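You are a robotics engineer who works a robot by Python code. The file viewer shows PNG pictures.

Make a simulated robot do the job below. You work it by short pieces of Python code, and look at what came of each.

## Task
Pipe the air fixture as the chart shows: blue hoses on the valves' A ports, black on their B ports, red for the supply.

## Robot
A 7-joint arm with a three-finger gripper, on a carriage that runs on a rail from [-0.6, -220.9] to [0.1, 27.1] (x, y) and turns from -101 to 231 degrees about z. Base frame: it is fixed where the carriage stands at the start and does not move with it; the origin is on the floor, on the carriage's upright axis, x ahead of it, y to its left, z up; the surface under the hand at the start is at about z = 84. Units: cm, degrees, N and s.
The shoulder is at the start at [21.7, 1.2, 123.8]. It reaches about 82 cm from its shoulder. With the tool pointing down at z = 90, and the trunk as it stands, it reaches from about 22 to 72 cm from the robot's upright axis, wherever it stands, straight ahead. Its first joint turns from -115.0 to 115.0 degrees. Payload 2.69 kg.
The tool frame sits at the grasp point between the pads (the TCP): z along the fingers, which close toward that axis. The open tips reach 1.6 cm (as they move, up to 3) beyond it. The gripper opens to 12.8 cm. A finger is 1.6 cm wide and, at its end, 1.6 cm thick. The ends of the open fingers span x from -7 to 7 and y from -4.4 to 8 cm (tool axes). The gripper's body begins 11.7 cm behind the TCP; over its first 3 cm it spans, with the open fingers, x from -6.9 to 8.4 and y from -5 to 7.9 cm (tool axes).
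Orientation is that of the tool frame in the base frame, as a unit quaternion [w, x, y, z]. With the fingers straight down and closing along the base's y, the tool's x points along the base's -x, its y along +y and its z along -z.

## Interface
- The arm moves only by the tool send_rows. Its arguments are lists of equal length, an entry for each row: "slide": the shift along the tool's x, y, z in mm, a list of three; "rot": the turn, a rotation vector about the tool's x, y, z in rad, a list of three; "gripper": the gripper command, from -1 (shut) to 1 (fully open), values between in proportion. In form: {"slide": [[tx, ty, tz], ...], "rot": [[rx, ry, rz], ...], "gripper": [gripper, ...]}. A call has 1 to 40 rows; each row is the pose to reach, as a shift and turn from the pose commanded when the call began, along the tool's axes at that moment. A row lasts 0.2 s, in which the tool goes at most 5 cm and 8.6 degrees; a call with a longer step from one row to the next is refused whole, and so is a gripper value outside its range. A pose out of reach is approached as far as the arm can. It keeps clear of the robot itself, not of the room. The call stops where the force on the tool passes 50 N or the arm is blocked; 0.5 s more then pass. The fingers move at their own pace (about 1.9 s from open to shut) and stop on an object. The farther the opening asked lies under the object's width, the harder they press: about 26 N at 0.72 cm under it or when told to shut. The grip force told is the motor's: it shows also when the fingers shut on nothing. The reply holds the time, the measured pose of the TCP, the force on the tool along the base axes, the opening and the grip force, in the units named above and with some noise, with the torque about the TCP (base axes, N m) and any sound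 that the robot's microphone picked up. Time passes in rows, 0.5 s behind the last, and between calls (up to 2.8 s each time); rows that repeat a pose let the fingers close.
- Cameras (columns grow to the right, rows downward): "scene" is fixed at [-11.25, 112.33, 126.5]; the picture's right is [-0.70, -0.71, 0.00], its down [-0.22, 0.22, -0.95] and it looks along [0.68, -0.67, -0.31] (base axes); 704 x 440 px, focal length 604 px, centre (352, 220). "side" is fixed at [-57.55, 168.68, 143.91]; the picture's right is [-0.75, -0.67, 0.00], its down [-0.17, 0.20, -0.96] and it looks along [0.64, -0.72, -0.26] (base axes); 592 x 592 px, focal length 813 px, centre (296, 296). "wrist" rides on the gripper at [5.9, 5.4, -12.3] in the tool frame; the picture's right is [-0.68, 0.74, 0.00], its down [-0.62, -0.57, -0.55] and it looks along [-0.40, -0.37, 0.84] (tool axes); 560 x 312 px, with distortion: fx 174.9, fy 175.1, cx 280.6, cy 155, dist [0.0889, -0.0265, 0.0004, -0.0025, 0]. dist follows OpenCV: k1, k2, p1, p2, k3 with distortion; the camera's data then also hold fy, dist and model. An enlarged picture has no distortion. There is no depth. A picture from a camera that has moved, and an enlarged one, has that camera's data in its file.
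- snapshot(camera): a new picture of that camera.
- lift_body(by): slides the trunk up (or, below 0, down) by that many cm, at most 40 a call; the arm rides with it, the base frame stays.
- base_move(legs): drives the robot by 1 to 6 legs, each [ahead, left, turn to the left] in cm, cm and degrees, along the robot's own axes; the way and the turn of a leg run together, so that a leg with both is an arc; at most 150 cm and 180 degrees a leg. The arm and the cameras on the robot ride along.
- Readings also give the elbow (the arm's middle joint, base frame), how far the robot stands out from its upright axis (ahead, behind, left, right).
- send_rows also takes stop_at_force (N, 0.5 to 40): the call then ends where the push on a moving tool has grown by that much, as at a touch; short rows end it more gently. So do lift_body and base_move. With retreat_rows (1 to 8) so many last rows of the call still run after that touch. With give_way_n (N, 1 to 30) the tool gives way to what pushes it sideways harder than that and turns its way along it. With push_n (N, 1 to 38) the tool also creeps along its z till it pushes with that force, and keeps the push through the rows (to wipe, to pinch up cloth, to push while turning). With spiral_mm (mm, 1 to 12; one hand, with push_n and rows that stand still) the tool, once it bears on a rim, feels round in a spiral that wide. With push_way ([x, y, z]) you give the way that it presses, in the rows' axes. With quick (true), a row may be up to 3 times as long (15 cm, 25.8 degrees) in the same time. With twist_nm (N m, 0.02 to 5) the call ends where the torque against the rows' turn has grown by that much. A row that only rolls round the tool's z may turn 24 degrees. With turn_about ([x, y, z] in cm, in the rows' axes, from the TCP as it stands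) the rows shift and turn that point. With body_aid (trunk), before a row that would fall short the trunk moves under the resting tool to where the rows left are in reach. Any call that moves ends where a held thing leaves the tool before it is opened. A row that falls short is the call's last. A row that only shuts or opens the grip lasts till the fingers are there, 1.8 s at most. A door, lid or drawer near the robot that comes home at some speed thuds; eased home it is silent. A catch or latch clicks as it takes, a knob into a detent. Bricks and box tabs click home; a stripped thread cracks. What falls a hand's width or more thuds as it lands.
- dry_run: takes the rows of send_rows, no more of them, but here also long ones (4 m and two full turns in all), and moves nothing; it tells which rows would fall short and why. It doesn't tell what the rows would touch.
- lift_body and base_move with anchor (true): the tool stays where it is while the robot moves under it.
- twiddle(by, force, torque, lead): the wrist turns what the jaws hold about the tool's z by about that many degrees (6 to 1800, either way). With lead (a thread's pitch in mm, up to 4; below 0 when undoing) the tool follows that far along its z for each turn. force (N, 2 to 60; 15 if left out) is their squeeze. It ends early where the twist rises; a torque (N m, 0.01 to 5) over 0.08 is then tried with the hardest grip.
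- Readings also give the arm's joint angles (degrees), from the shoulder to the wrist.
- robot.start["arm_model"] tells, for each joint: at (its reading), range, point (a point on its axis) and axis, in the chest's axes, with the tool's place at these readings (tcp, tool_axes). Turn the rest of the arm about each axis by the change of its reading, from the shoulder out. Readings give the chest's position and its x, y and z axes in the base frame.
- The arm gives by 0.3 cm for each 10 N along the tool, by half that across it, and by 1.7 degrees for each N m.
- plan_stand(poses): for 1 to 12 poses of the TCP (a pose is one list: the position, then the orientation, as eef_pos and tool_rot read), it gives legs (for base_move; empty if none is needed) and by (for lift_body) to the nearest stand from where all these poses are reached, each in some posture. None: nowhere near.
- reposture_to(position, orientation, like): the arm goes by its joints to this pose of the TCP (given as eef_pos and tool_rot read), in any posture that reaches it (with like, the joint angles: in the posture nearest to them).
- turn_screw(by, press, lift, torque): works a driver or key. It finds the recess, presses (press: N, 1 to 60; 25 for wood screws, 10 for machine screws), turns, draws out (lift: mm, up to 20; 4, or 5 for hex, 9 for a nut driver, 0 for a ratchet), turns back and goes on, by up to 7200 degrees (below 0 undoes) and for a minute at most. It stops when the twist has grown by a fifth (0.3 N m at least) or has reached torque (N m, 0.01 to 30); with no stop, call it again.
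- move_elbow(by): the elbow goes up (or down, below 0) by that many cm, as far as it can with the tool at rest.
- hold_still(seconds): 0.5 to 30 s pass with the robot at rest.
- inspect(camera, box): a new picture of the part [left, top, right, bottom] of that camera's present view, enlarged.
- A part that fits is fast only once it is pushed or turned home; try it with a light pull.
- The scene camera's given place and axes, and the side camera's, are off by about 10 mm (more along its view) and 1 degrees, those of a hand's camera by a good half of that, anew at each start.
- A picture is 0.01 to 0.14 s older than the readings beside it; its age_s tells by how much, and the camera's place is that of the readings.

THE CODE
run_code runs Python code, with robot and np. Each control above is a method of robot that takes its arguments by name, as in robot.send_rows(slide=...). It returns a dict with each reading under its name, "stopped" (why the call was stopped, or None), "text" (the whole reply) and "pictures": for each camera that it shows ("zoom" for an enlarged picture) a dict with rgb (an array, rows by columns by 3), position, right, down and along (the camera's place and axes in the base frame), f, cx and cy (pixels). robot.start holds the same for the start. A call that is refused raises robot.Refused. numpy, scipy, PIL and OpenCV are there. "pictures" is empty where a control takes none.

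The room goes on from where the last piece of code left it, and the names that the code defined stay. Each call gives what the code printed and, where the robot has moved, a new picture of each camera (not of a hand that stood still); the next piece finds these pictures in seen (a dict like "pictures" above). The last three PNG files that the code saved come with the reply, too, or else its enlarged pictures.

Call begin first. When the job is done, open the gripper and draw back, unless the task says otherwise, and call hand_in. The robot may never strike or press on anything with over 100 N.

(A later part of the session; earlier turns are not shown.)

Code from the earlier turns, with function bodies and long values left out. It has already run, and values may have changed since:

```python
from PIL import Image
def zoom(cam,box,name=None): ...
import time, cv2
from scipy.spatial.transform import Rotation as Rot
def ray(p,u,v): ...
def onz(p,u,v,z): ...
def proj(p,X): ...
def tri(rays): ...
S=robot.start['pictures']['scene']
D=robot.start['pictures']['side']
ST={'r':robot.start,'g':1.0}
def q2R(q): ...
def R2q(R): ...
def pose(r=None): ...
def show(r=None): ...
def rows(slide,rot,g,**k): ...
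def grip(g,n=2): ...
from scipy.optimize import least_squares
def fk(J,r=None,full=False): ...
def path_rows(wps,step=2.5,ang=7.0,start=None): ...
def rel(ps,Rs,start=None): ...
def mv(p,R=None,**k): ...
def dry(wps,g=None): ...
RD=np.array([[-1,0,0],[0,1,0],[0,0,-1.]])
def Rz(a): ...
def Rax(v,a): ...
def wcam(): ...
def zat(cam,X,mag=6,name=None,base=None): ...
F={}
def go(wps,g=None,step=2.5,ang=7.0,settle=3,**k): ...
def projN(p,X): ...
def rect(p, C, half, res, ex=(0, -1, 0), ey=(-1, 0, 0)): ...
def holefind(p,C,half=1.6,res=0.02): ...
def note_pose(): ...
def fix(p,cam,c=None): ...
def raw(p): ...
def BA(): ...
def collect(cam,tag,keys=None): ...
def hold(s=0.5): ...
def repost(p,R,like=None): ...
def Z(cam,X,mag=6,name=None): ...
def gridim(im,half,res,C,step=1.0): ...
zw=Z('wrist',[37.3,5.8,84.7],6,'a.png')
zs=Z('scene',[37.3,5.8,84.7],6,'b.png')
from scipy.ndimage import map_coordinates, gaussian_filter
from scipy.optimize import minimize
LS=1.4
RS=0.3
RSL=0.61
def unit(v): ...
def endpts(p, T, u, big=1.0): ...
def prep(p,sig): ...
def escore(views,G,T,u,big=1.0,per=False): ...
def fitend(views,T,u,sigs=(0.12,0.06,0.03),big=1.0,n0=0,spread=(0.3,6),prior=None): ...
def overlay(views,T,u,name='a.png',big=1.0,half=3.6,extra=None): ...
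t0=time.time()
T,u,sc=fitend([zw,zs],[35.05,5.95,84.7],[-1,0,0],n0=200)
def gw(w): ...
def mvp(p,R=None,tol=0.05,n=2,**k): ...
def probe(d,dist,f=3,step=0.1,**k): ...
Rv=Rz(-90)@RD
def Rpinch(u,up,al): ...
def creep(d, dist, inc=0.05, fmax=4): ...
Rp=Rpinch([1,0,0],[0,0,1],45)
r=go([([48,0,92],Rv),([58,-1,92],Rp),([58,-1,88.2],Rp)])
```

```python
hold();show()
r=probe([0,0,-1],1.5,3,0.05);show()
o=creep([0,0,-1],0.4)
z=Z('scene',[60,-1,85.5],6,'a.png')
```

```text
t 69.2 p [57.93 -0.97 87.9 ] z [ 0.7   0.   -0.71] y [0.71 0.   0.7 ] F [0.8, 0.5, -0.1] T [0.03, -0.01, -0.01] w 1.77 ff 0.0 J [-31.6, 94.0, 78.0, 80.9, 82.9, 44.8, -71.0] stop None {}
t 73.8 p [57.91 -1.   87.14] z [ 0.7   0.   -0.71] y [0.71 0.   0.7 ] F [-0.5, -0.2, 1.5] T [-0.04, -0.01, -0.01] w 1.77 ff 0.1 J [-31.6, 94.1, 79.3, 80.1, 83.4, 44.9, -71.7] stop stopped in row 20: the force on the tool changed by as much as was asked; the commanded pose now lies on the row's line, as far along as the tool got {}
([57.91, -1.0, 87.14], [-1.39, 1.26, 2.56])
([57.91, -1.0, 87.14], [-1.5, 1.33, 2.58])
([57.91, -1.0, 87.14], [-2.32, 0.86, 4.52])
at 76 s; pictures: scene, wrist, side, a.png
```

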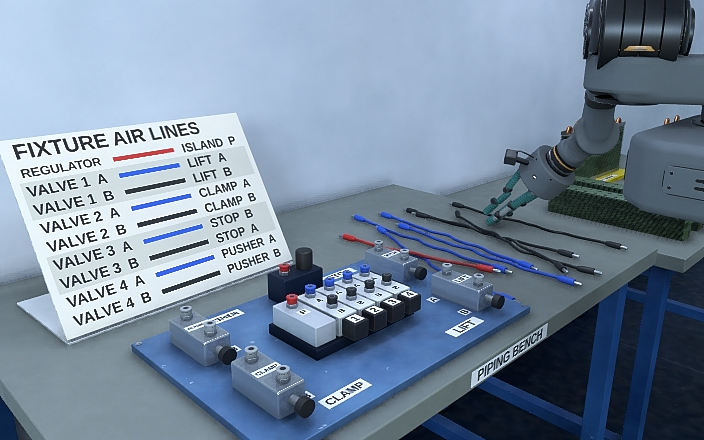

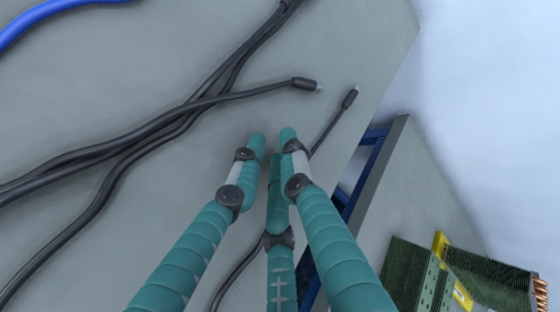

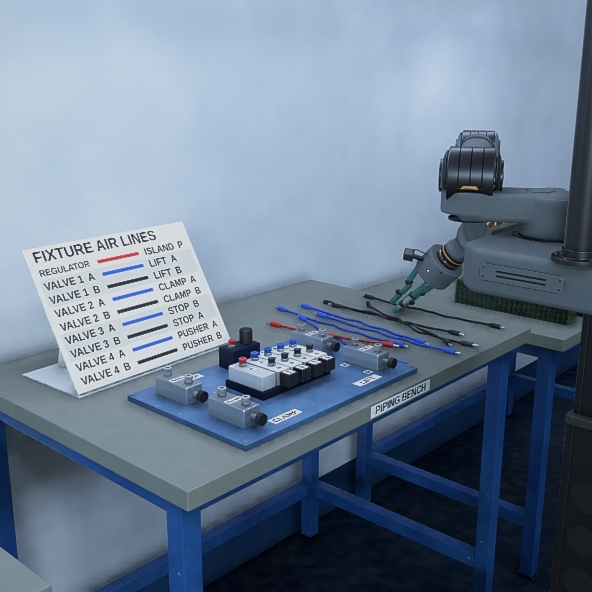

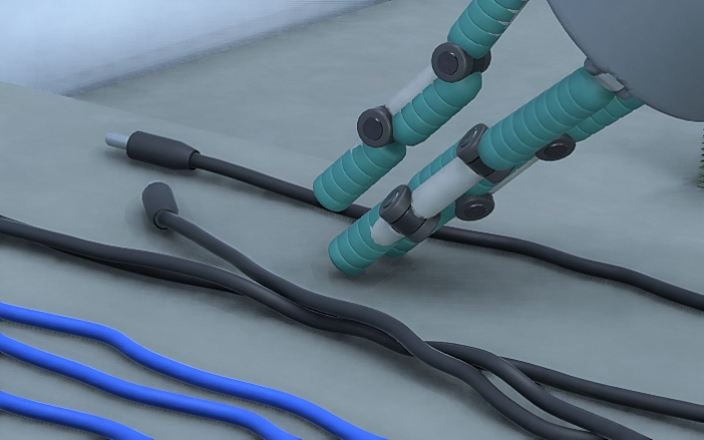

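```python
p,R=pose()
print(dry([(p+[0,0,12],Rp),([68,29,95],Rp)])['text'])
r=go([(p+[0,0,12],Rp),([68,29,95],Rp)],g=gw(4));show()
hold();
zw=Z('wrist',[74,30.3,84.6],5,'a.png');zs=Z('scene',[74,30.3,84.6],6,'b.png')
```

```text
every row is in reach
t 80.3 p [67.85 29.19 94.77] z [ 0.71 -0.   -0.71] y [0.71 0.   0.71] F [0.8, 0.7, 0.1] T [-0.02, 0.0, 0.02] w 3.96 ff 0.2 J [-79.0, 97.2, 66.6, 87.7, 138.2, 25.4, -75.9] stop None {}
at 81 s; pictures: scene, wrist, side, a.png, b.png
```

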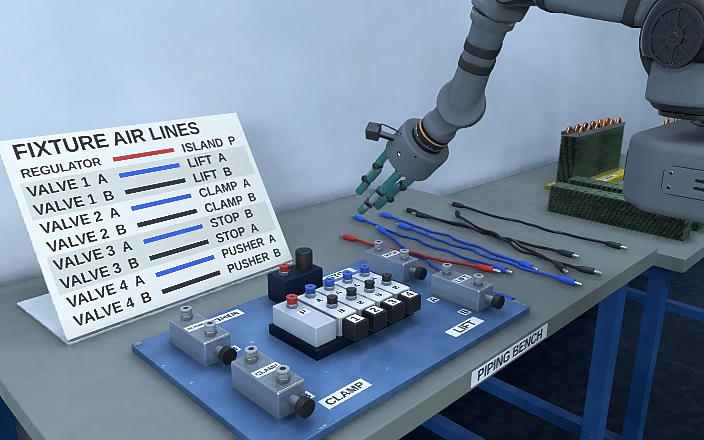

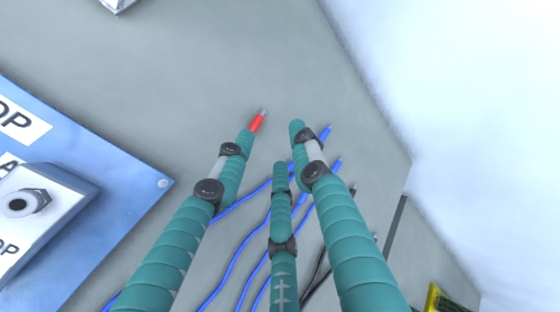

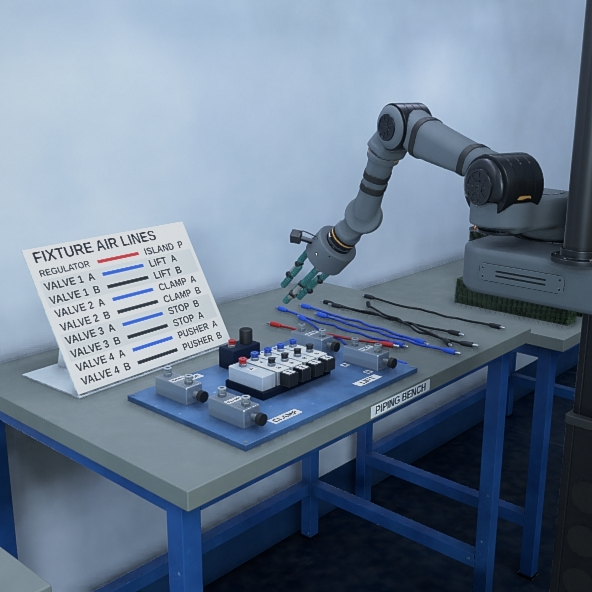

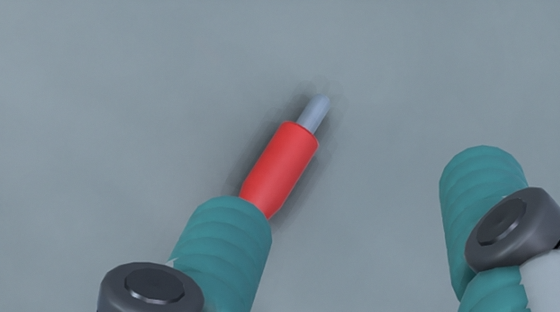

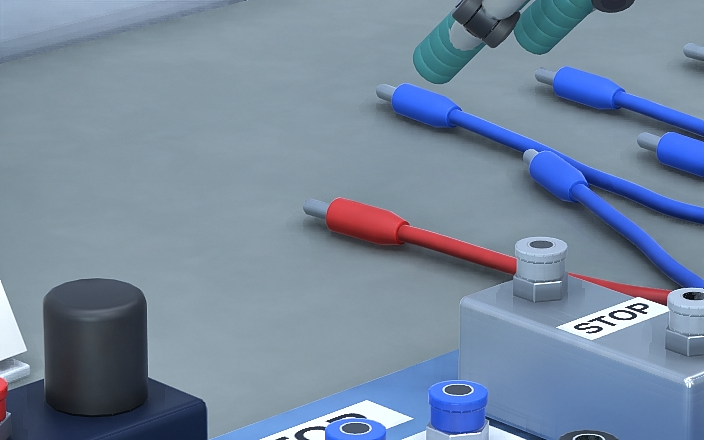

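```python
def init2(pa,tipa,backa,pb,tipb,backb):
    T,e1=tri([ray(pa,*tipa),ray(pb,*tipb)]);B,e2=tri([ray(pa,*backa),ray(pb,*backb)])
    print('init',T,e1,e2,'len',round(np.linalg.norm(T-B),2));return T,unit(T-B)
T,u=init2(zw,(323,100),(254,205),zs,(308,206),(404,233))
for big in (1.0,1.1,1.2):
    T1,u1,sc=fitend([zw,zs],T,u,big=big,n0=50);print(big,T1,u1,sc)
T,u,sc=fitend([zw,zs],T,u,n0=50)
overlay([zw,zs],T,u);
```

```text
init [76.33 30.24 84.55] [0.011, 0.011] [0.191, 0.191] len 4.08
1.0 [76.41 30.13 84.03] [ 0.98  0.05 -0.17] [0.46 0.33]
1.1 [76.41 30.14 84.09] [ 0.99  0.06 -0.13] [0.39 0.35]
1.2 [76.33 30.12 84.1 ] [ 0.99  0.02 -0.13] [0.32 0.36]
at 81 s; pictures: a.png
```

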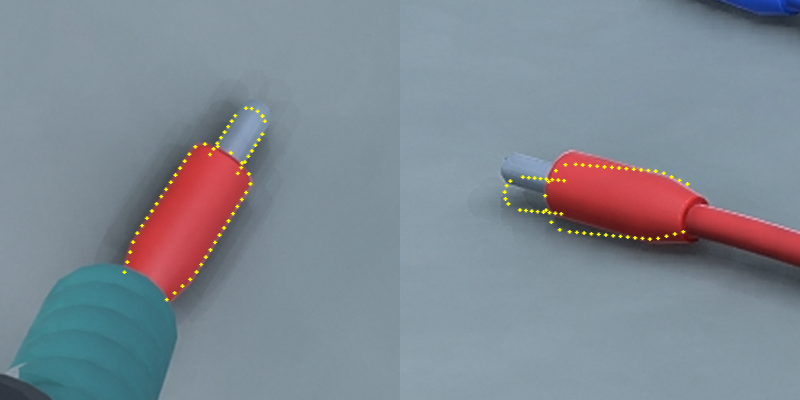

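```python
T,u=init2(zw,(323,100),(254,205),zs,(308,206),(404,233))
u=unit([1,0.03,0]);C=np.array([74.2,30.2,84.7])
ims=[]
for p in (zw,zs):
    v=unit(C-p['position']);n=unit(np.cross(u,v))
    im,X=rect(p,C,(3.5,1.5),0.01,ex=u,ey=n);ims.append(im)
Image.fromarray(np.vstack(ims)).save('a.png')
```

```text
init [76.33 30.24 84.55] [0.011, 0.011] [0.191, 0.191] len 4.08
at 81 s; pictures: a.png
```

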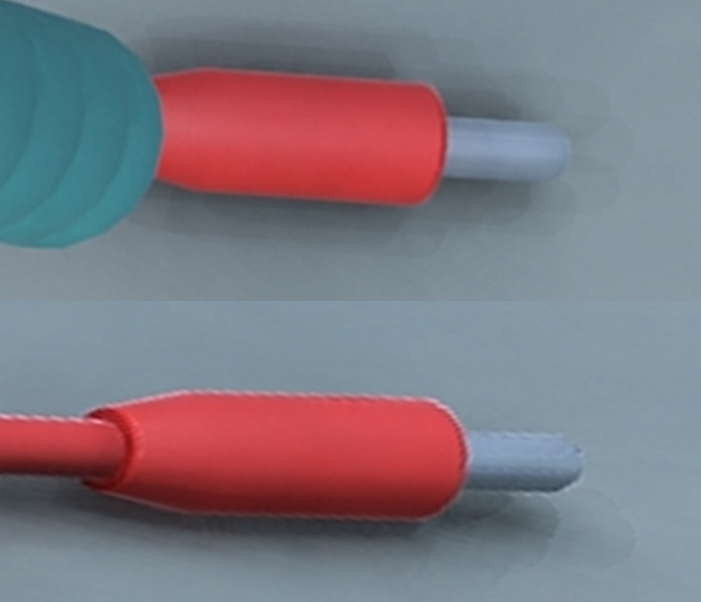

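```python
def sg_(x): return 1/(1+np.exp(-np.clip(x,-30,30)))
def like(c,col):
    R,G,B=c[...,0],c[...,1],c[...,2];s=R+G+B+30
    if col=='red': return sg_(((R-np.maximum(G,B))/s-0.12)/0.03)
    if col=='blue': return sg_(((B-np.maximum(R,G))/s-0.17)/0.03)
    ch=(c.max(-1)-c.min(-1))/s
    if col=='black': return sg_((0.13-ch)/0.02)*sg_((115-c.mean(-1))/12)*sg_((0.07-(G-R)/s)/0.015)
    return sg_((0.16-ch)/0.02)*sg_((0.10-(G-R)/s)/0.015)
def samp(img,uv):
    sh=uv.shape[:-1];q=uv.reshape(1,-1,2).astype(np.float32) if uv.size<60000 else uv.astype(np.float32)
    return cv2.remap(img,q[...,0],q[...,1],cv2.INTER_LINEAR,borderMode=cv2.BORDER_REPLICATE).reshape(*sh,3)
def edges(p,T,u,col,rng,off):
    img=p.setdefault('_f',cv2.GaussianBlur(p['rgb'].astype(np.float32),(0,0),0.7))
    P,N,L=endpts(p,T,u);uv,zc=projN(p,P);uv=uv+off;d=projN(p,P+0.02*N)[0]+off-uv;d/=np.linalg.norm(d,axis=1)[:,None]+1e-9
    k=p['f']/zc.mean();t=np.arange(-rng*k,rng*k+0.01,0.25);dl=max(1.2,0.03*k)
    q=uv[:,None]+t[None,:,None]*d[:,None]
    ci=samp(img,q-dl*d[:,None]);co=samp(img,q+dl*d[:,None]);cii=samp(img,q-2.5*dl*d[:,None]);coo=samp(img,q+2.5*dl*d[:,None])
    g=np.linalg.norm(np.sqrt(ci)-np.sqrt(co),axis=-1)
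    st=((L==0)|(L==3))[:,None]
    li=np.where(st,like(cii,'stem'),like(cii,col)*(1-0.7*like(coo,col)))
    if col=='black': li=li*np.where(st,1,sg_((co.mean(-1)-ci.mean(-1))/5+2))
    sc=g*li*np.exp(-0.5*(t/(0.8*rng*k))**2)
    j=sc.argmax(1);ii=np.arange(len(j));s=sc[ii,j]
    H,W=img.shape[:2];ok=(uv[:,0]>2)&(uv[:,0]<W-3)&(uv[:,1]>2)&(uv[:,1]<H-3)&(j>0)&(j<len(t)-1)
    wgt=np.clip((s-0.35)/1.0,0,1)*ok
    return q[ii,j],d,wgt,k
def fitend(views,T,u,col,rngs=(0.35,0.25,0.15,0.1,0.08),offs=0.08,prior=None,verbose=False):
    T=np.array(T,float);u=unit(u);nv=len(views);O=np.zeros((nv,2))
    for rng in rngs:
        E=[edges(p,T,u,col,rng,O[i]*p['f']/np.linalg.norm(T-p['position'])) for i,p in enumerate(views)]
        a=unit(np.cross(u,[0.3,0.2,1]));b=np.cross(u,a);C=T-2.2*u
        def dec(x):
            uu=unit(u+x[3]*a+x[4]*b);return C+x[:3]+2.2*uu,uu,np.vstack([[0,0],x[5:].reshape(-1,2)])
        def res(x,split=False):
            t,uu,oo=dec(x);out=[]
            for p,(q,d,wg,k),o in zip(views,E,oo):
                uv=projN(p,endpts(p,t,uu)[0])[0]+o*k
                out.append(((uv-q)*d).sum(1)/k/0.02*(np.sqrt(wg) if not split else 1))
            if split: return out
            return np.concatenate(out)
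        def full(x):
            r=res(x);c=max(1,rng/0.08);r=np.sign(r)*c*np.sqrt(np.log1p((r/c)**2))
            t,uu,oo=dec(x)
            return np.concatenate([r*0.5,x[5:]/offs,x[:3]/1.0,x[3:5]/0.4]+([np.atleast_1d(prior(t,uu))] if prior else []))
        s=least_squares(full,np.r_[np.zeros(5),O[1:].ravel()],x_scale=0.1,max_nfev=25)
        rr=res(s.x,True);T,u,O=dec(s.x)
    inl=[int(((np.abs(r)<2)&(e[2]>0.3)).sum()) for r,e in zip(rr,E)]
    return T,u,dict(inl=inl,off=np.round(O[1:],2).tolist())
t0=time.time()
T,u=init2(zw,(323,100),(254,205),zs,(308,206),(404,233))
T,u,sc=fitend([zw,zs],T,u,'red');print(T,u,sc,time.time()-t0)
overlay([zw,zs],T,u);
```

```text
init [76.33 30.24 84.55] [0.011, 0.011] [0.191, 0.191] len 4.08
[76.34 30.27 84.59] [1.  0.1 0. ] {'inl': [51, 49], 'off': [[-0.01, -0.0]]} 1.0483238697052002
at 81 s; pictures: a.png
```

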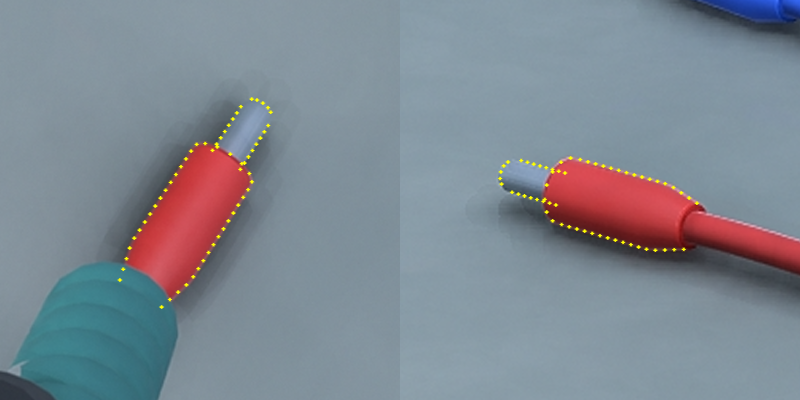

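```python
PIN=np.array([0,-0.79,2.72])
def grasp_pose(T,u,up=(0,0,1),al=45,s=2.9):
    R=Rpinch(u,up,al);return T-s*unit(u)-R@PIN,R
def fine(p,R,tol=0.06,n=3):
    for i in range(n):
        hold(0.5);q,Q=pose()
        if np.linalg.norm(q-p)<tol and Rot.from_matrix(Q.T@R).magnitude()<0.008: return
        mv(p,R,settle=2)
    hold(0.5)
uh=unit([u[0],u[1],0])
G,RG=grasp_pose(T,uh);print(G)
r=mv(G+[0,0,3],RG,g=gw(3.2));fine(G+[0,0,3],RG);show()
r=mv(G+[0,0,0.6],RG,step=0.5);fine(G+[0,0,0.6],RG);show()
zw=Z('wrist',T-2.5*u,4);zs=Z('scene',T-2.5*u,6)
T,u,sc=fitend([zw,zs],T,u,'red');print(T,u,sc)
p,R=pose();print('in tool',R.T@(T-2.9*u-p),R.T@u)
overlay([zw,zs],T,u);
```

```text
[72.09 29.85 87.07]
t 86.6 p [72.16 30.08 89.91] z [ 0.7   0.07 -0.71] y [0.7  0.07 0.71] F [-0.5, 0.1, 1.0] T [0.0, 0.04, 0.0] w 3.15 ff 0.1 J [-65.6, 83.6, 76.0, 78.3, 127.8, 27.0, -70.8] stop None {}
t 88.7 p [72.05 29.84 87.7 ] z [ 0.7   0.07 -0.71] y [0.71 0.07 0.71] F [0.8, -0.6, 0.3] T [-0.01, -0.01, 0.0] w 3.15 ff 0.1 J [-65.2, 83.4, 80.0, 75.3, 128.6, 27.8, -72.4] stop None {}
[76.2  30.23 84.62] [ 1.    0.1  -0.01] {'inl': [55, 20], 'off': [[-0.06, 0.03]]}
in tool [-0.03 -1.26  3.05] [-0.    0.7   0.71]
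at 89 s; pictures: scene, wrist, side, a.png
```

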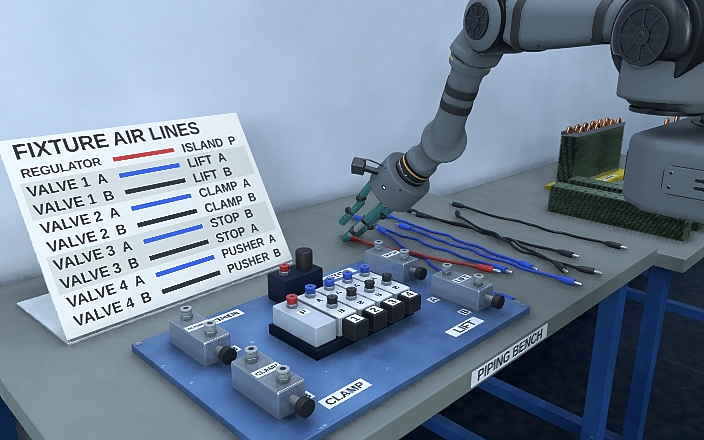

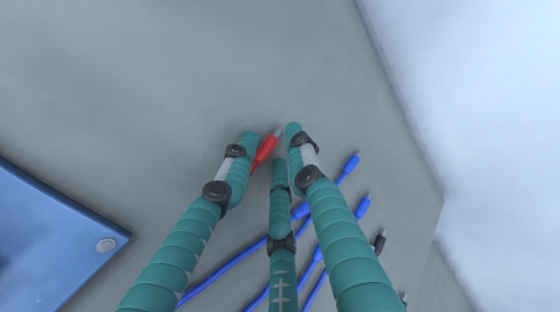

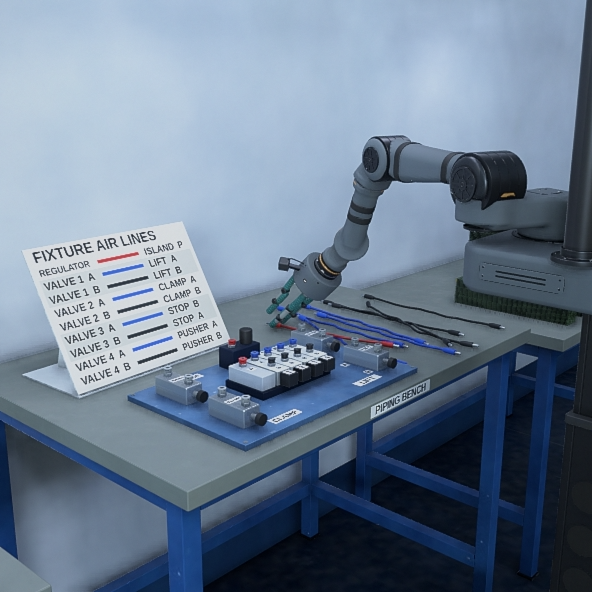

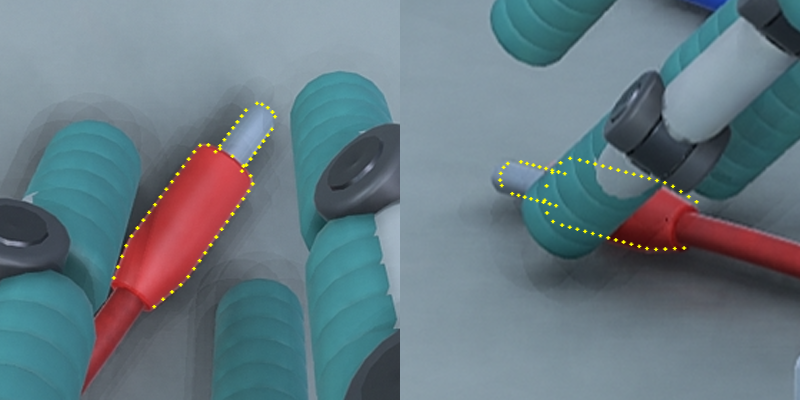

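```python
r=grip(gw(1.9),3);show()
r=probe([0,0,-1],1.0,2.5,0.05);show()
def nudge(d,g=None,n=3):
    p,R=pose();s=list(10*R.T@np.array(d,float))
    return rows([s]*n,[[0,0,0]]*n,[ST['g'] if g is None else g]*n)
r=nudge([0,0,-0.06]);show();print(r.get('mean force'))
r=grip(-1,5);show();print(r.get('mean force'))
zw=Z('wrist',T-2.5*u,4);zs=Z('scene',T-2.5*u,6)
T,u,sc=fitend([zw,zs],T,u,'red');print(T,u,sc)
p,R=pose();print('in tool',R.T@(T-2.9*u-p),R.T@u)
overlay([zw,zs],T,u);
```

```text
t 89.7 p [72.05 29.84 87.7 ] z [ 0.7   0.07 -0.71] y [0.71 0.07 0.71] F [0.6, -0.3, -0.4] T [-0.02, 0.0, 0.0] w 1.82 ff 0.0 J [-65.2, 83.4, 80.0, 75.3, 128.6, 27.8, -72.4] stop None {}
t 93.5 p [72.13 29.71 87.33] z [ 0.7   0.07 -0.71] y [0.7  0.07 0.71] F [-0.1, -0.1, 0.7] T [0.0, -0.02, -0.01] w 1.82 ff 0.1 J [-64.8, 83.2, 81.2, 74.3, 128.6, 28.1, -72.7] stop stopped in row 17: the force on the tool changed by as much as was asked; the commanded pose now lies on the row's line, as far along as the tool got {}
t 94.2 p [72.13 29.72 87.33] z [ 0.7   0.07 -0.71] y [0.7  0.07 0.71] F [-0.9, -0.5, 2.1] T [-0.02, 0.05, -0.04] w 1.82 ff 0.1 J [-64.9, 83.2, 81.2, 74.2, 128.9, 27.9, -72.7] stop None {}
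[-1.31, -0.32, 2.07]
t 100.2 p [72.17 29.78 87.16] z [ 0.7   0.07 -0.71] y [0.7  0.07 0.71] F [-0.6, -0.6, 0.8] T [-0.02, -0.03, -0.01] w 1.43 ff 25.5 J [-64.9, 83.1, 81.4, 74.0, 129.0, 27.9, -72.8] stop None {}
[-0.24, 0.05, 0.78]
[76.3  30.15 84.58] [ 1.    0.1  -0.01] {'inl': [27, 24], 'off': [[-0.12, -0.03]]}
in tool [-0.03 -0.93  2.69] [-0.    0.7   0.71]
at 103 s; pictures: scene, wrist, side, a.png
```

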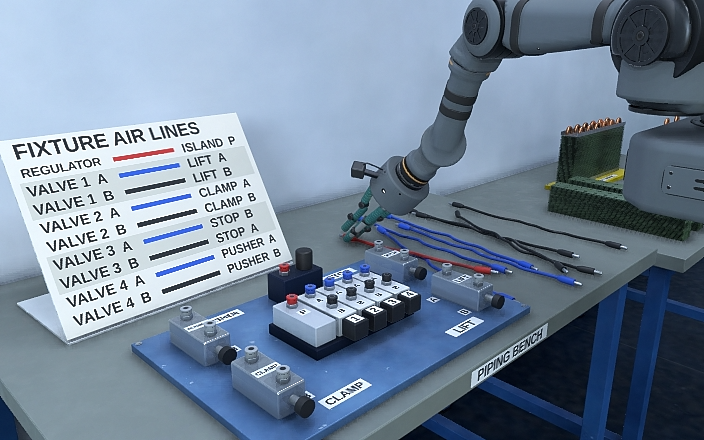

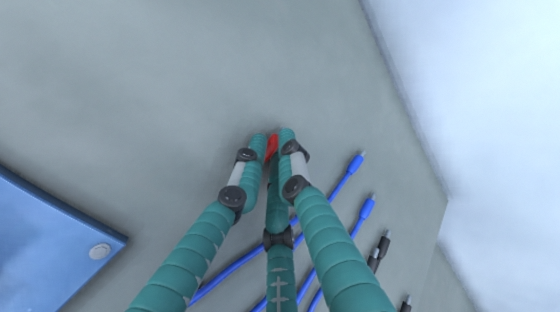

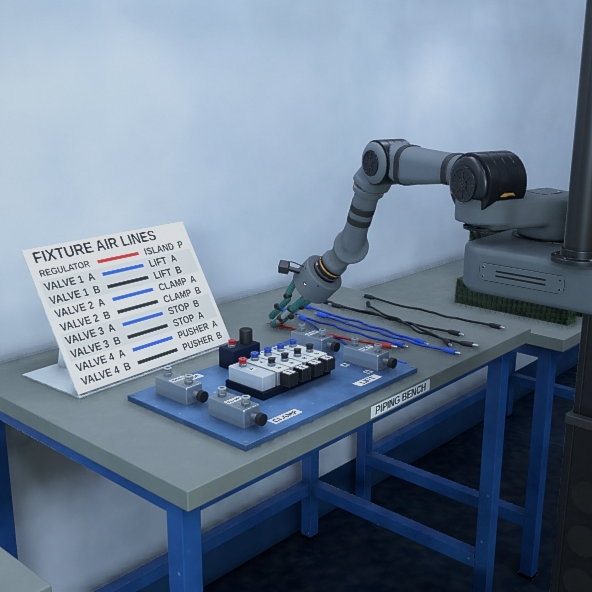

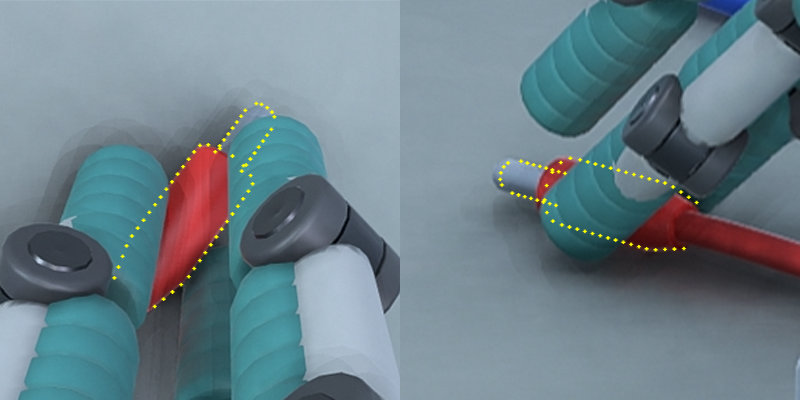

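```python
p,R=pose();HT=R.T@(T-p);HU=R.T@u;print(HT,HU)
r=mv(p+[-1,0,8],R,step=0.7);show();hold();show()
def inhand(col,cams=('wrist','scene'),name='a.png',mags={'wrist':4,'scene':6,'side':6},**k):
    global HT,HU
    p,R=pose();T=p+R@HT;u=R@HU
    vs=[Z(c,T-2.2*u,mags[c]) for c in cams]
    T,u,sc=fitend(vs,T,u,col,**k);overlay(vs,T,u,name)
    ht,hu=R.T@(T-p),R.T@u
    print('tip',T,'u',u,sc,'| in tool',ht,hu,'angle',round(np.degrees(np.arctan2(np.hypot(hu[0],hu[1]),hu[2])),1))
    return ht,hu,vs
ht,hu,vs=inhand('red',('wrist','scene','side'))
```

```text
[-0.04  1.11  4.76] [-0.    0.7   0.71]
t 107.6 p [71.18 29.8  95.04] z [ 0.7   0.07 -0.71] y [0.7  0.07 0.71] F [0.3, 0.9, -0.5] T [0.0, 0.0, 0.02] w 1.43 ff 25.3 J [-67.0, 85.9, 66.5, 86.3, 124.1, 26.0, -67.1] stop None {}
t 108.5 p [71.19 29.8  95.04] z [ 0.7   0.07 -0.71] y [0.7  0.07 0.71] F [-0.6, -0.2, 1.2] T [0.01, -0.04, 0.01] w 1.43 ff 26.0 J [-67.0, 85.9, 66.5, 86.3, 124.1, 26.0, -67.1] stop None {}
tip [75.44 30.01 92.56] u [ 1.    0.08 -0.  ] {'inl': [30, 31, 32], 'off': [[-0.05, 0.0], [-0.03, -0.02]]} | in tool [-0.21  1.25  4.77] [-0.02  0.7   0.71] angle 44.7
at 112 s; pictures: scene, wrist, side, a.png
```

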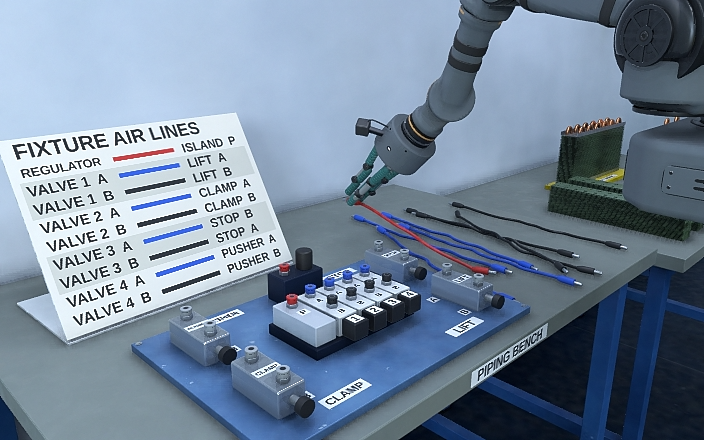

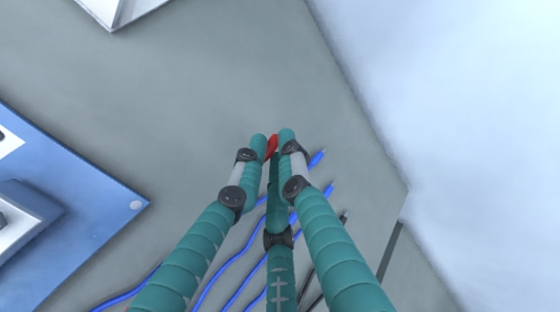

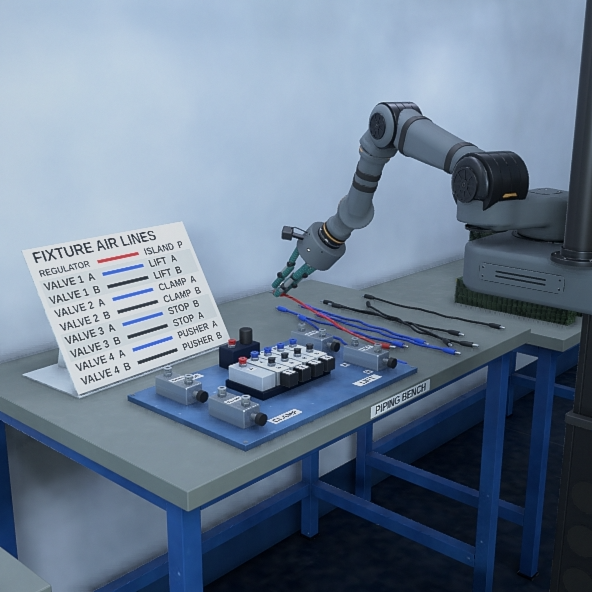

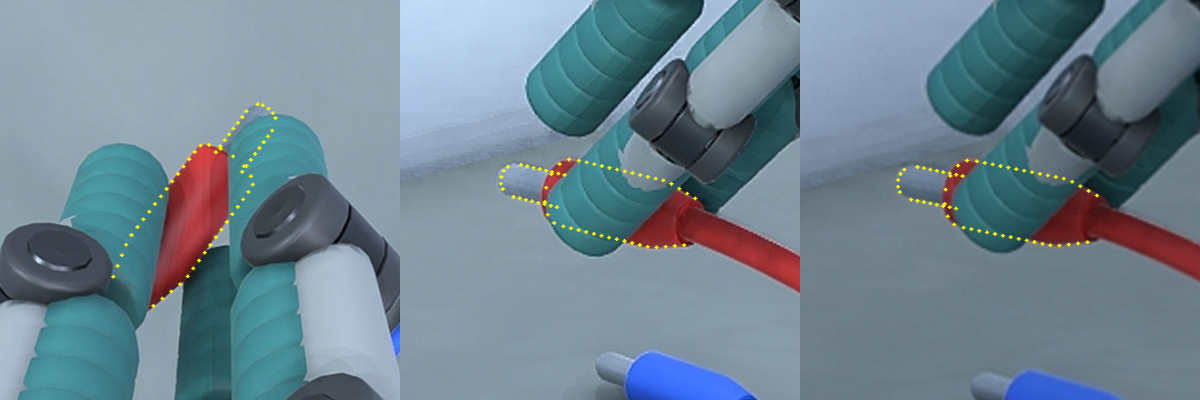

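```python
Sf=fix(S,'scene');Df=fix(D,'side')
for n,a,b in [('chart TR',(245,114),(183,222)),('chart BR',(297,277),(229,343)),('chart BL',(67,343),(78,396)),('knob top',(303.5,251),(246,330))]:
    print(n,tri([ray(Sf,*a),ray(Df,*b)]),onz(Sf,*a,84.3))
print('TL',onz(Df,22,251,104),onz(Df,22,251,106))
p,R=pose()
R1=Rpinch([0.7,0.7,0],[0,0,1],45)
wp=[([71,29,105],R),([73,30,113],R1)]
print(dry(wp)['text'])
r=go(wp,step=1.5,ang=5);show()
```

```text
chart TR (array([ 97.29,  38.24, 108.42]), [0.203, 0.203]) [242.47 -61.57  84.3 ]
chart BR (array([61.57, 55.34, 87.99]), [1.398, 1.398]) [65.83 50.53 84.3 ]
chart BL (array([69.63, 88.68, 84.66]), [0.05, 0.05]) [70.2  88.49 84.3 ]
knob top (array([57.84, 55.47, 92.66]), [0.058, 0.058]) [74.94 41.37 84.3 ]
TL [113.66  73.28 104.  ] [105.09  78.   106.  ]
every row is in reach
t 117.7 p [ 73.01  29.8  112.95] z [ 0.5   0.5  -0.71] y [0.5  0.5  0.71] F [0.6, -0.5, 0.4] T [-0.01, -0.03, -0.01] w 1.43 ff 25.6 J [-18.1, 40.7, 39.9, 91.5, 47.3, 55.5, -35.6] stop None {}
at 118 s; pictures: scene, wrist, side
```

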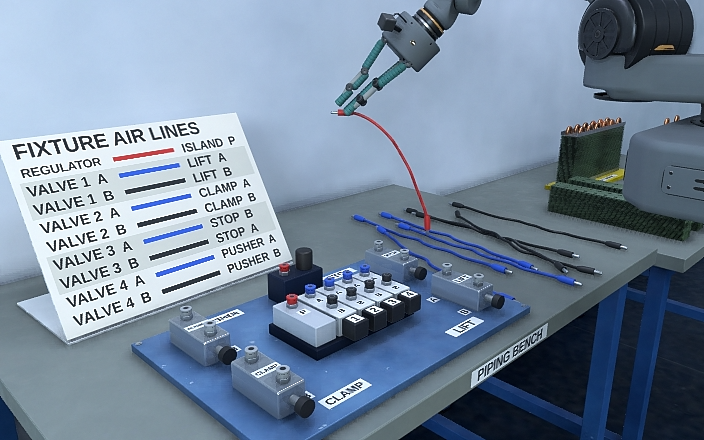

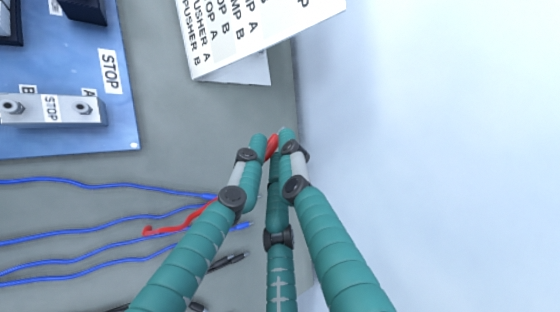

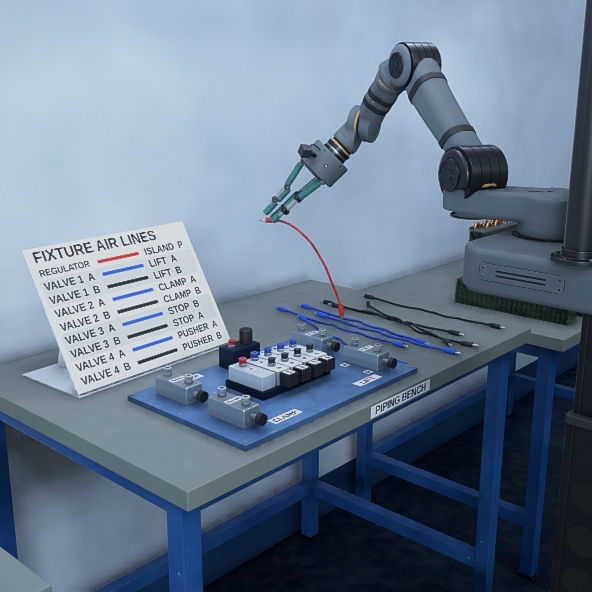

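```python
w=fix(seen['wrist'],'wrist')
print('BR',tri([ray(w,193,79),ray(Sf,297,277)]),onz(w,193,79,84.3))
print('TR',tri([ray(w,346,9),ray(Sf,245,114),ray(Df,183,222)]))
print('foot',onz(w,270,84,84.2))
print('free',tri([ray(w,146,231),ray(Sf,428,228),ray(Df,341,314)]))
print('wall',onz(w,298,100,84),onz(w,305,220,84))
print('plate',onz(w,139,150,85.1),onz(w,117,20,85.1))
z=Z('scene',[58,20,87],4,'a.png')
```

```text
BR (array([71.61, 46.95, 81.78]), [0.908, 0.908]) [71.9  46.68 84.3 ]
TR (array([ 86.21,  46.77, 110.79]), [0.374, 0.865, 0.645])
foot [90.47 47.84 84.2 ]
free (array([61.61, 19.16, 87.27]), [0.201, 0.14, 0.188])
wall [99.78 44.21 84.  ] [98.01  7.97 84.  ]
plate [61.73 32.75 85.1 ] [61.72 54.47 85.1 ]
at 120 s; pictures: a.png
```

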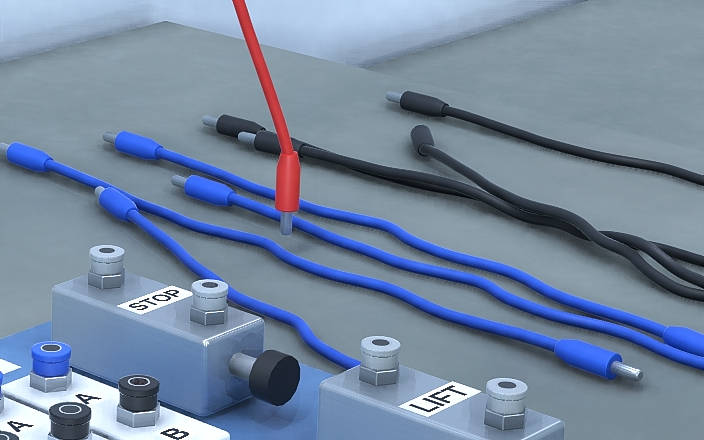

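```python
HT,HU=ht,hu
HT=np.array([-0.05,1.2,4.77]);HU=unit([0,0.7,0.714])
def hd(a): return np.array([np.cos(np.radians(a)),np.sin(np.radians(a)),0])
def Rpit(a,pit,al=45):
    # stem heading a (deg), pitched down by pit; at pit=90 the hand stands on the side a
    h=hd(a);c,s=np.cos(np.radians(pit)),np.sin(np.radians(pit))
    return Rpinch(c*h+[0,0,-s],s*h+[0,0,c],al)
p,R=pose()
wp=[([72,30,117],R),([68,38,117],Rpit(80,0)),([64,45,115],Rpit(110,20))]
print(dry(wp+[([60,52,108],Rpit(125,60)),([57,60,98],Rpit(135,90))])['text'])
r=go(wp,step=1.5,ang=4);show()
```

```text
every row is in reach
t 127.5 p [ 63.95  45.11 115.25] z [-0.14  0.39 -0.91] y [-0.31  0.85  0.42] F [0.0, -0.3, 0.3] T [0.02, 0.04, 0.01] w 1.43 ff 26.4 J [-10.1, 4.6, 46.9, 57.1, -6.7, 100.3, -49.6] stop None {}
at 128 s; pictures: scene, wrist, side
```

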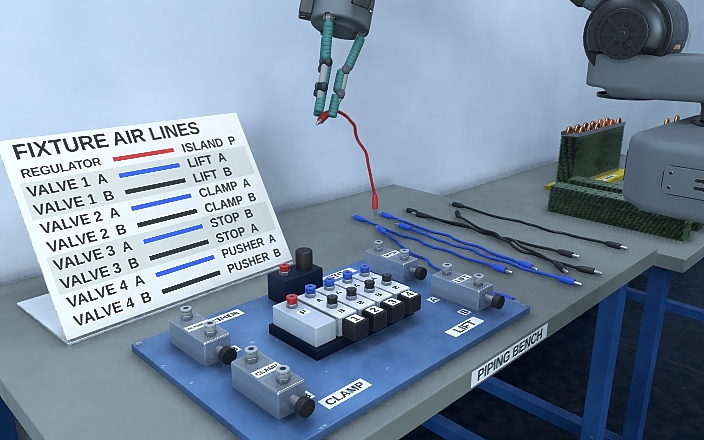

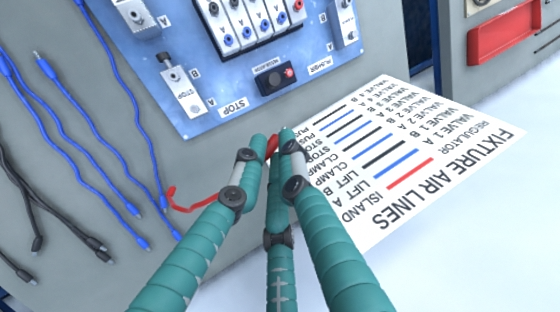

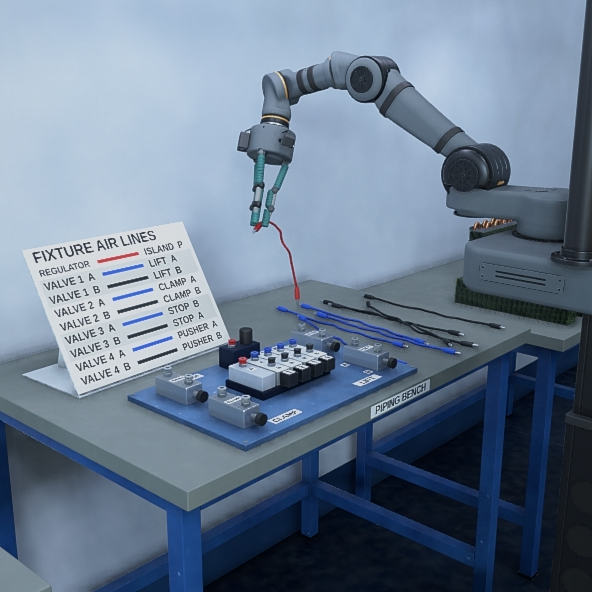

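```python
w=fix(seen['wrist'],'wrist')
print('free',tri([ray(w,172,190),ray(Sf,375,203),ray(Df,297,293)]))
wp=[([66,46,112],Rpit(112,25)),([65,48,105],Rpit(115,40)),([61,54,100],Rpit(125,70))]
print(dry(wp)['text'])
r=go(wp,step=1.0,ang=4);show()
```

```text
free (array([68.28, 28.14, 93.05]), [0.084, 0.166, 0.172])
every row is in reach
t 135.3 p [60.98 54.11 99.9 ] z [ 0.24 -0.34 -0.91] y [-0.52  0.74 -0.42] F [0.5, 0.7, 0.2] T [-0.01, 0.02, -0.02] w 1.43 ff 26.3 J [-37.7, 0.3, 56.3, 77.4, -48.6, 61.0, 7.4] stop None {}
at 136 s; pictures: scene, wrist, side
```

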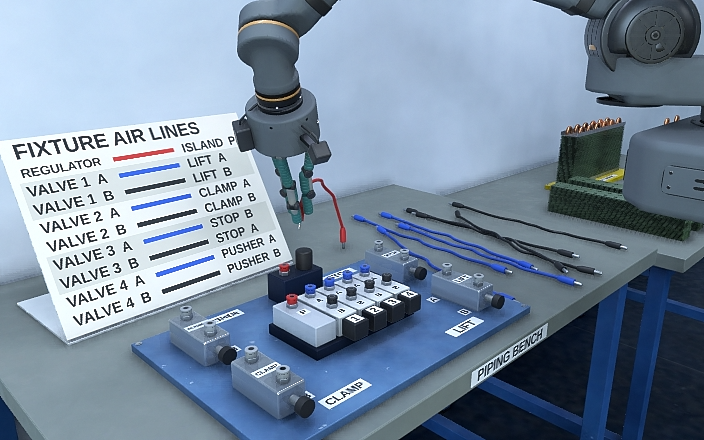

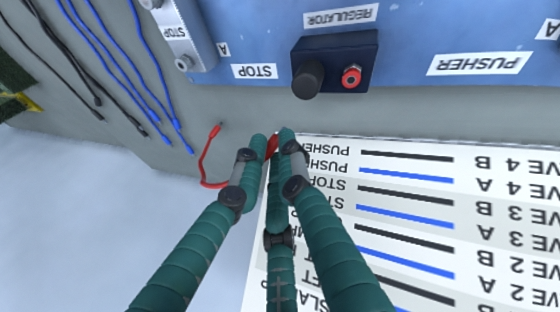

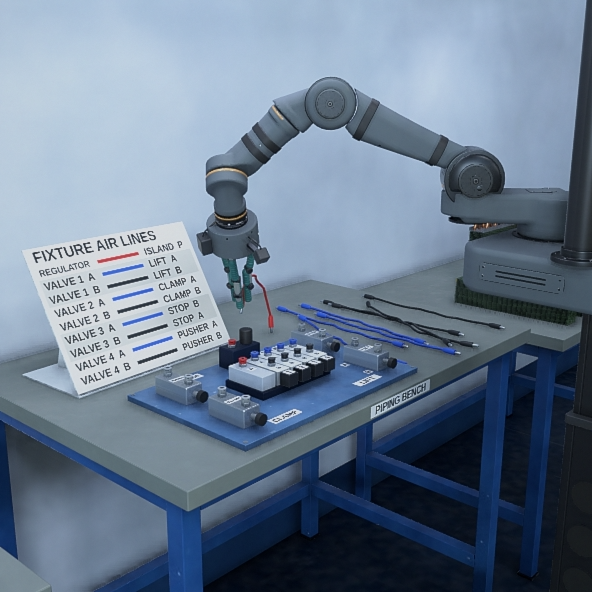

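```python
def ins_pose(port,a,dz):
    # tool pose that puts the held stem upright with its tip dz over the port's mouth
    R0=Rpit(a,90);u0=R0@HU
    ax=np.cross(u0,[0,0,-1]);R=Rot.from_rotvec(unit(ax)*np.arcsin(np.linalg.norm(ax))).as_matrix()@R0 if np.linalg.norm(ax)>1e-6 else R0
    return F[port]+[0,0,dz]-R@HT,R
p1,R1=ins_pose('REG',135,2.0);print(p1)
wp=[(p1+[0,0,2],R1),(p1,R1)]
print(dry(wp)['text'])
r=go(wp,step=0.8,ang=4);fine(p1,R1);show()
ht,hu,vs=inhand('red',('wrist','scene','side'))
```

```text
[56.45 60.85 97.52]
every row is in reach
t 150.5 p [56.41 60.86 97.66] z [ 0.49 -0.49 -0.72] y [-0.51  0.51 -0.69] F [0.3, 0.4, -0.9] T [0.04, -0.01, 0.0] w 1.43 ff 25.9 J [-48.3, -5.6, 66.9, 75.0, -71.7, 71.0, 25.6] stop None {}
tip [57.84 59.2  93.17] u [-0.24  0.13 -0.96] {'inl': [27, 17, 7], 'off': [[-0.02, -0.05], [-0.04, -0.05]]} | in tool [0.15 1.54 4.75] [0.08 0.86 0.51] angle 59.3
at 154 s; pictures: scene, wrist, side, a.png
```

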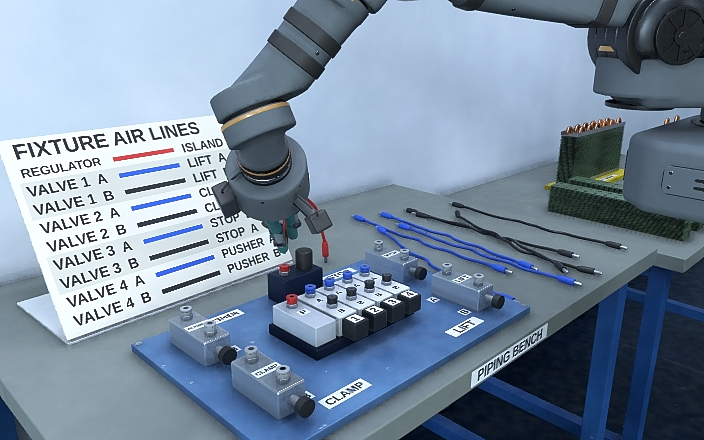

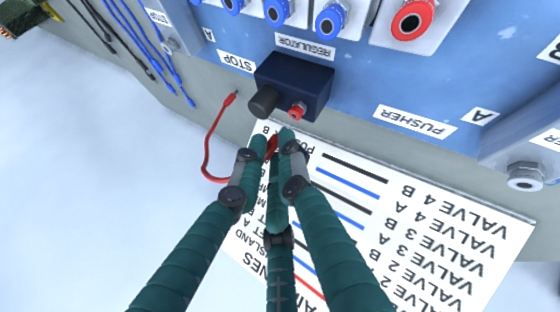

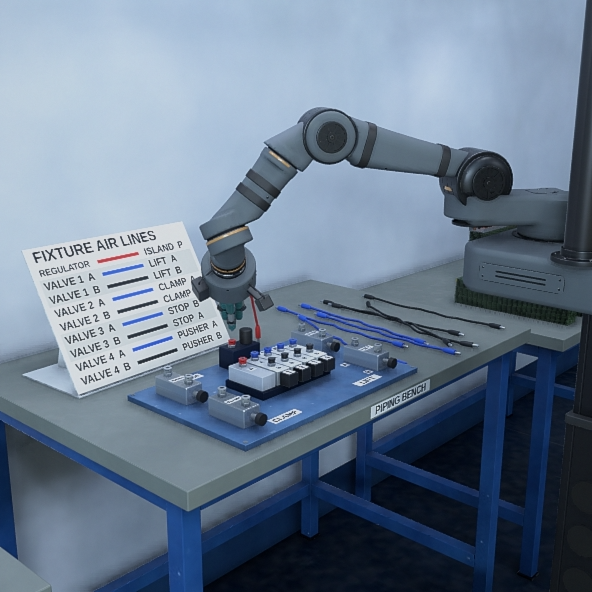

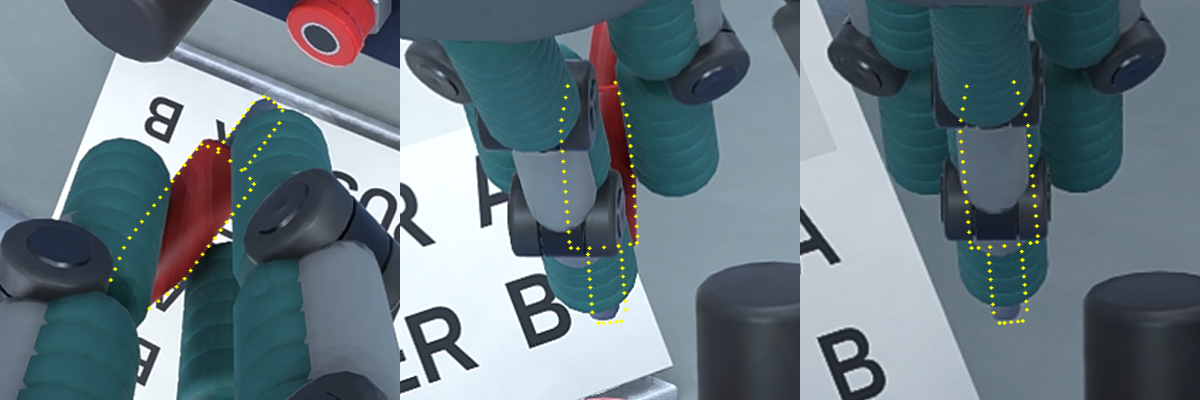

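```python
HT=np.array([-0.02,1.15,4.74]);HU=unit([0,0.705,0.709])
def tipnow():
    p,R=pose();return p+R@HT,R@HU
def portview(port,cams=('wrist','scene'),name='a.png'):
    T,u=tipnow();vs=[];out={}
    for c in cams:
        z=Z(c,F[port]+[0,0,0.8],4 if c=='wrist' else 6);vs.append(z)
        uv,s,m,im=holefind(z,F[port],half=0.9)
        X=onz(z,*uv,F[port][2]);out[c]=(X,m)
        print(c,'hole off',X-F[port],'score',round(s,1),round(m,1))
    overlay(vs,T,u,name,extra=[F[port]])
    print('tip-port',T-F[port],'u',u)
    return out,vs
p1,R1=ins_pose('REG',135,0.6)
r=mv(p1,R1,step=0.4);fine(p1,R1);show()
o,vs=portview('REG',('wrist','scene','side'))
```

```text
t 164.5 p [56.58 60.91 95.93] z [ 0.5  -0.5  -0.71] y [-0.5   0.51 -0.71] F [-0.7, -0.2, -0.3] T [0.01, 0.02, 0.01] w 1.43 ff 25.6 J [-48.3, -5.8, 69.9, 73.2, -72.9, 70.7, 27.8] stop None {}
wrist hole off [-0.21  0.12  0.  ] score 51.9 16.0
scene hole off [ 0.01 -0.    0.  ] score 64.8 42.5
side hole off [ 0.02 -0.02  0.  ] score 26.1 17.3
tip-port [0.15 0.02 0.49] u [ 0.  0. -1.]
at 168 s; pictures: scene, wrist, side, a.png
```

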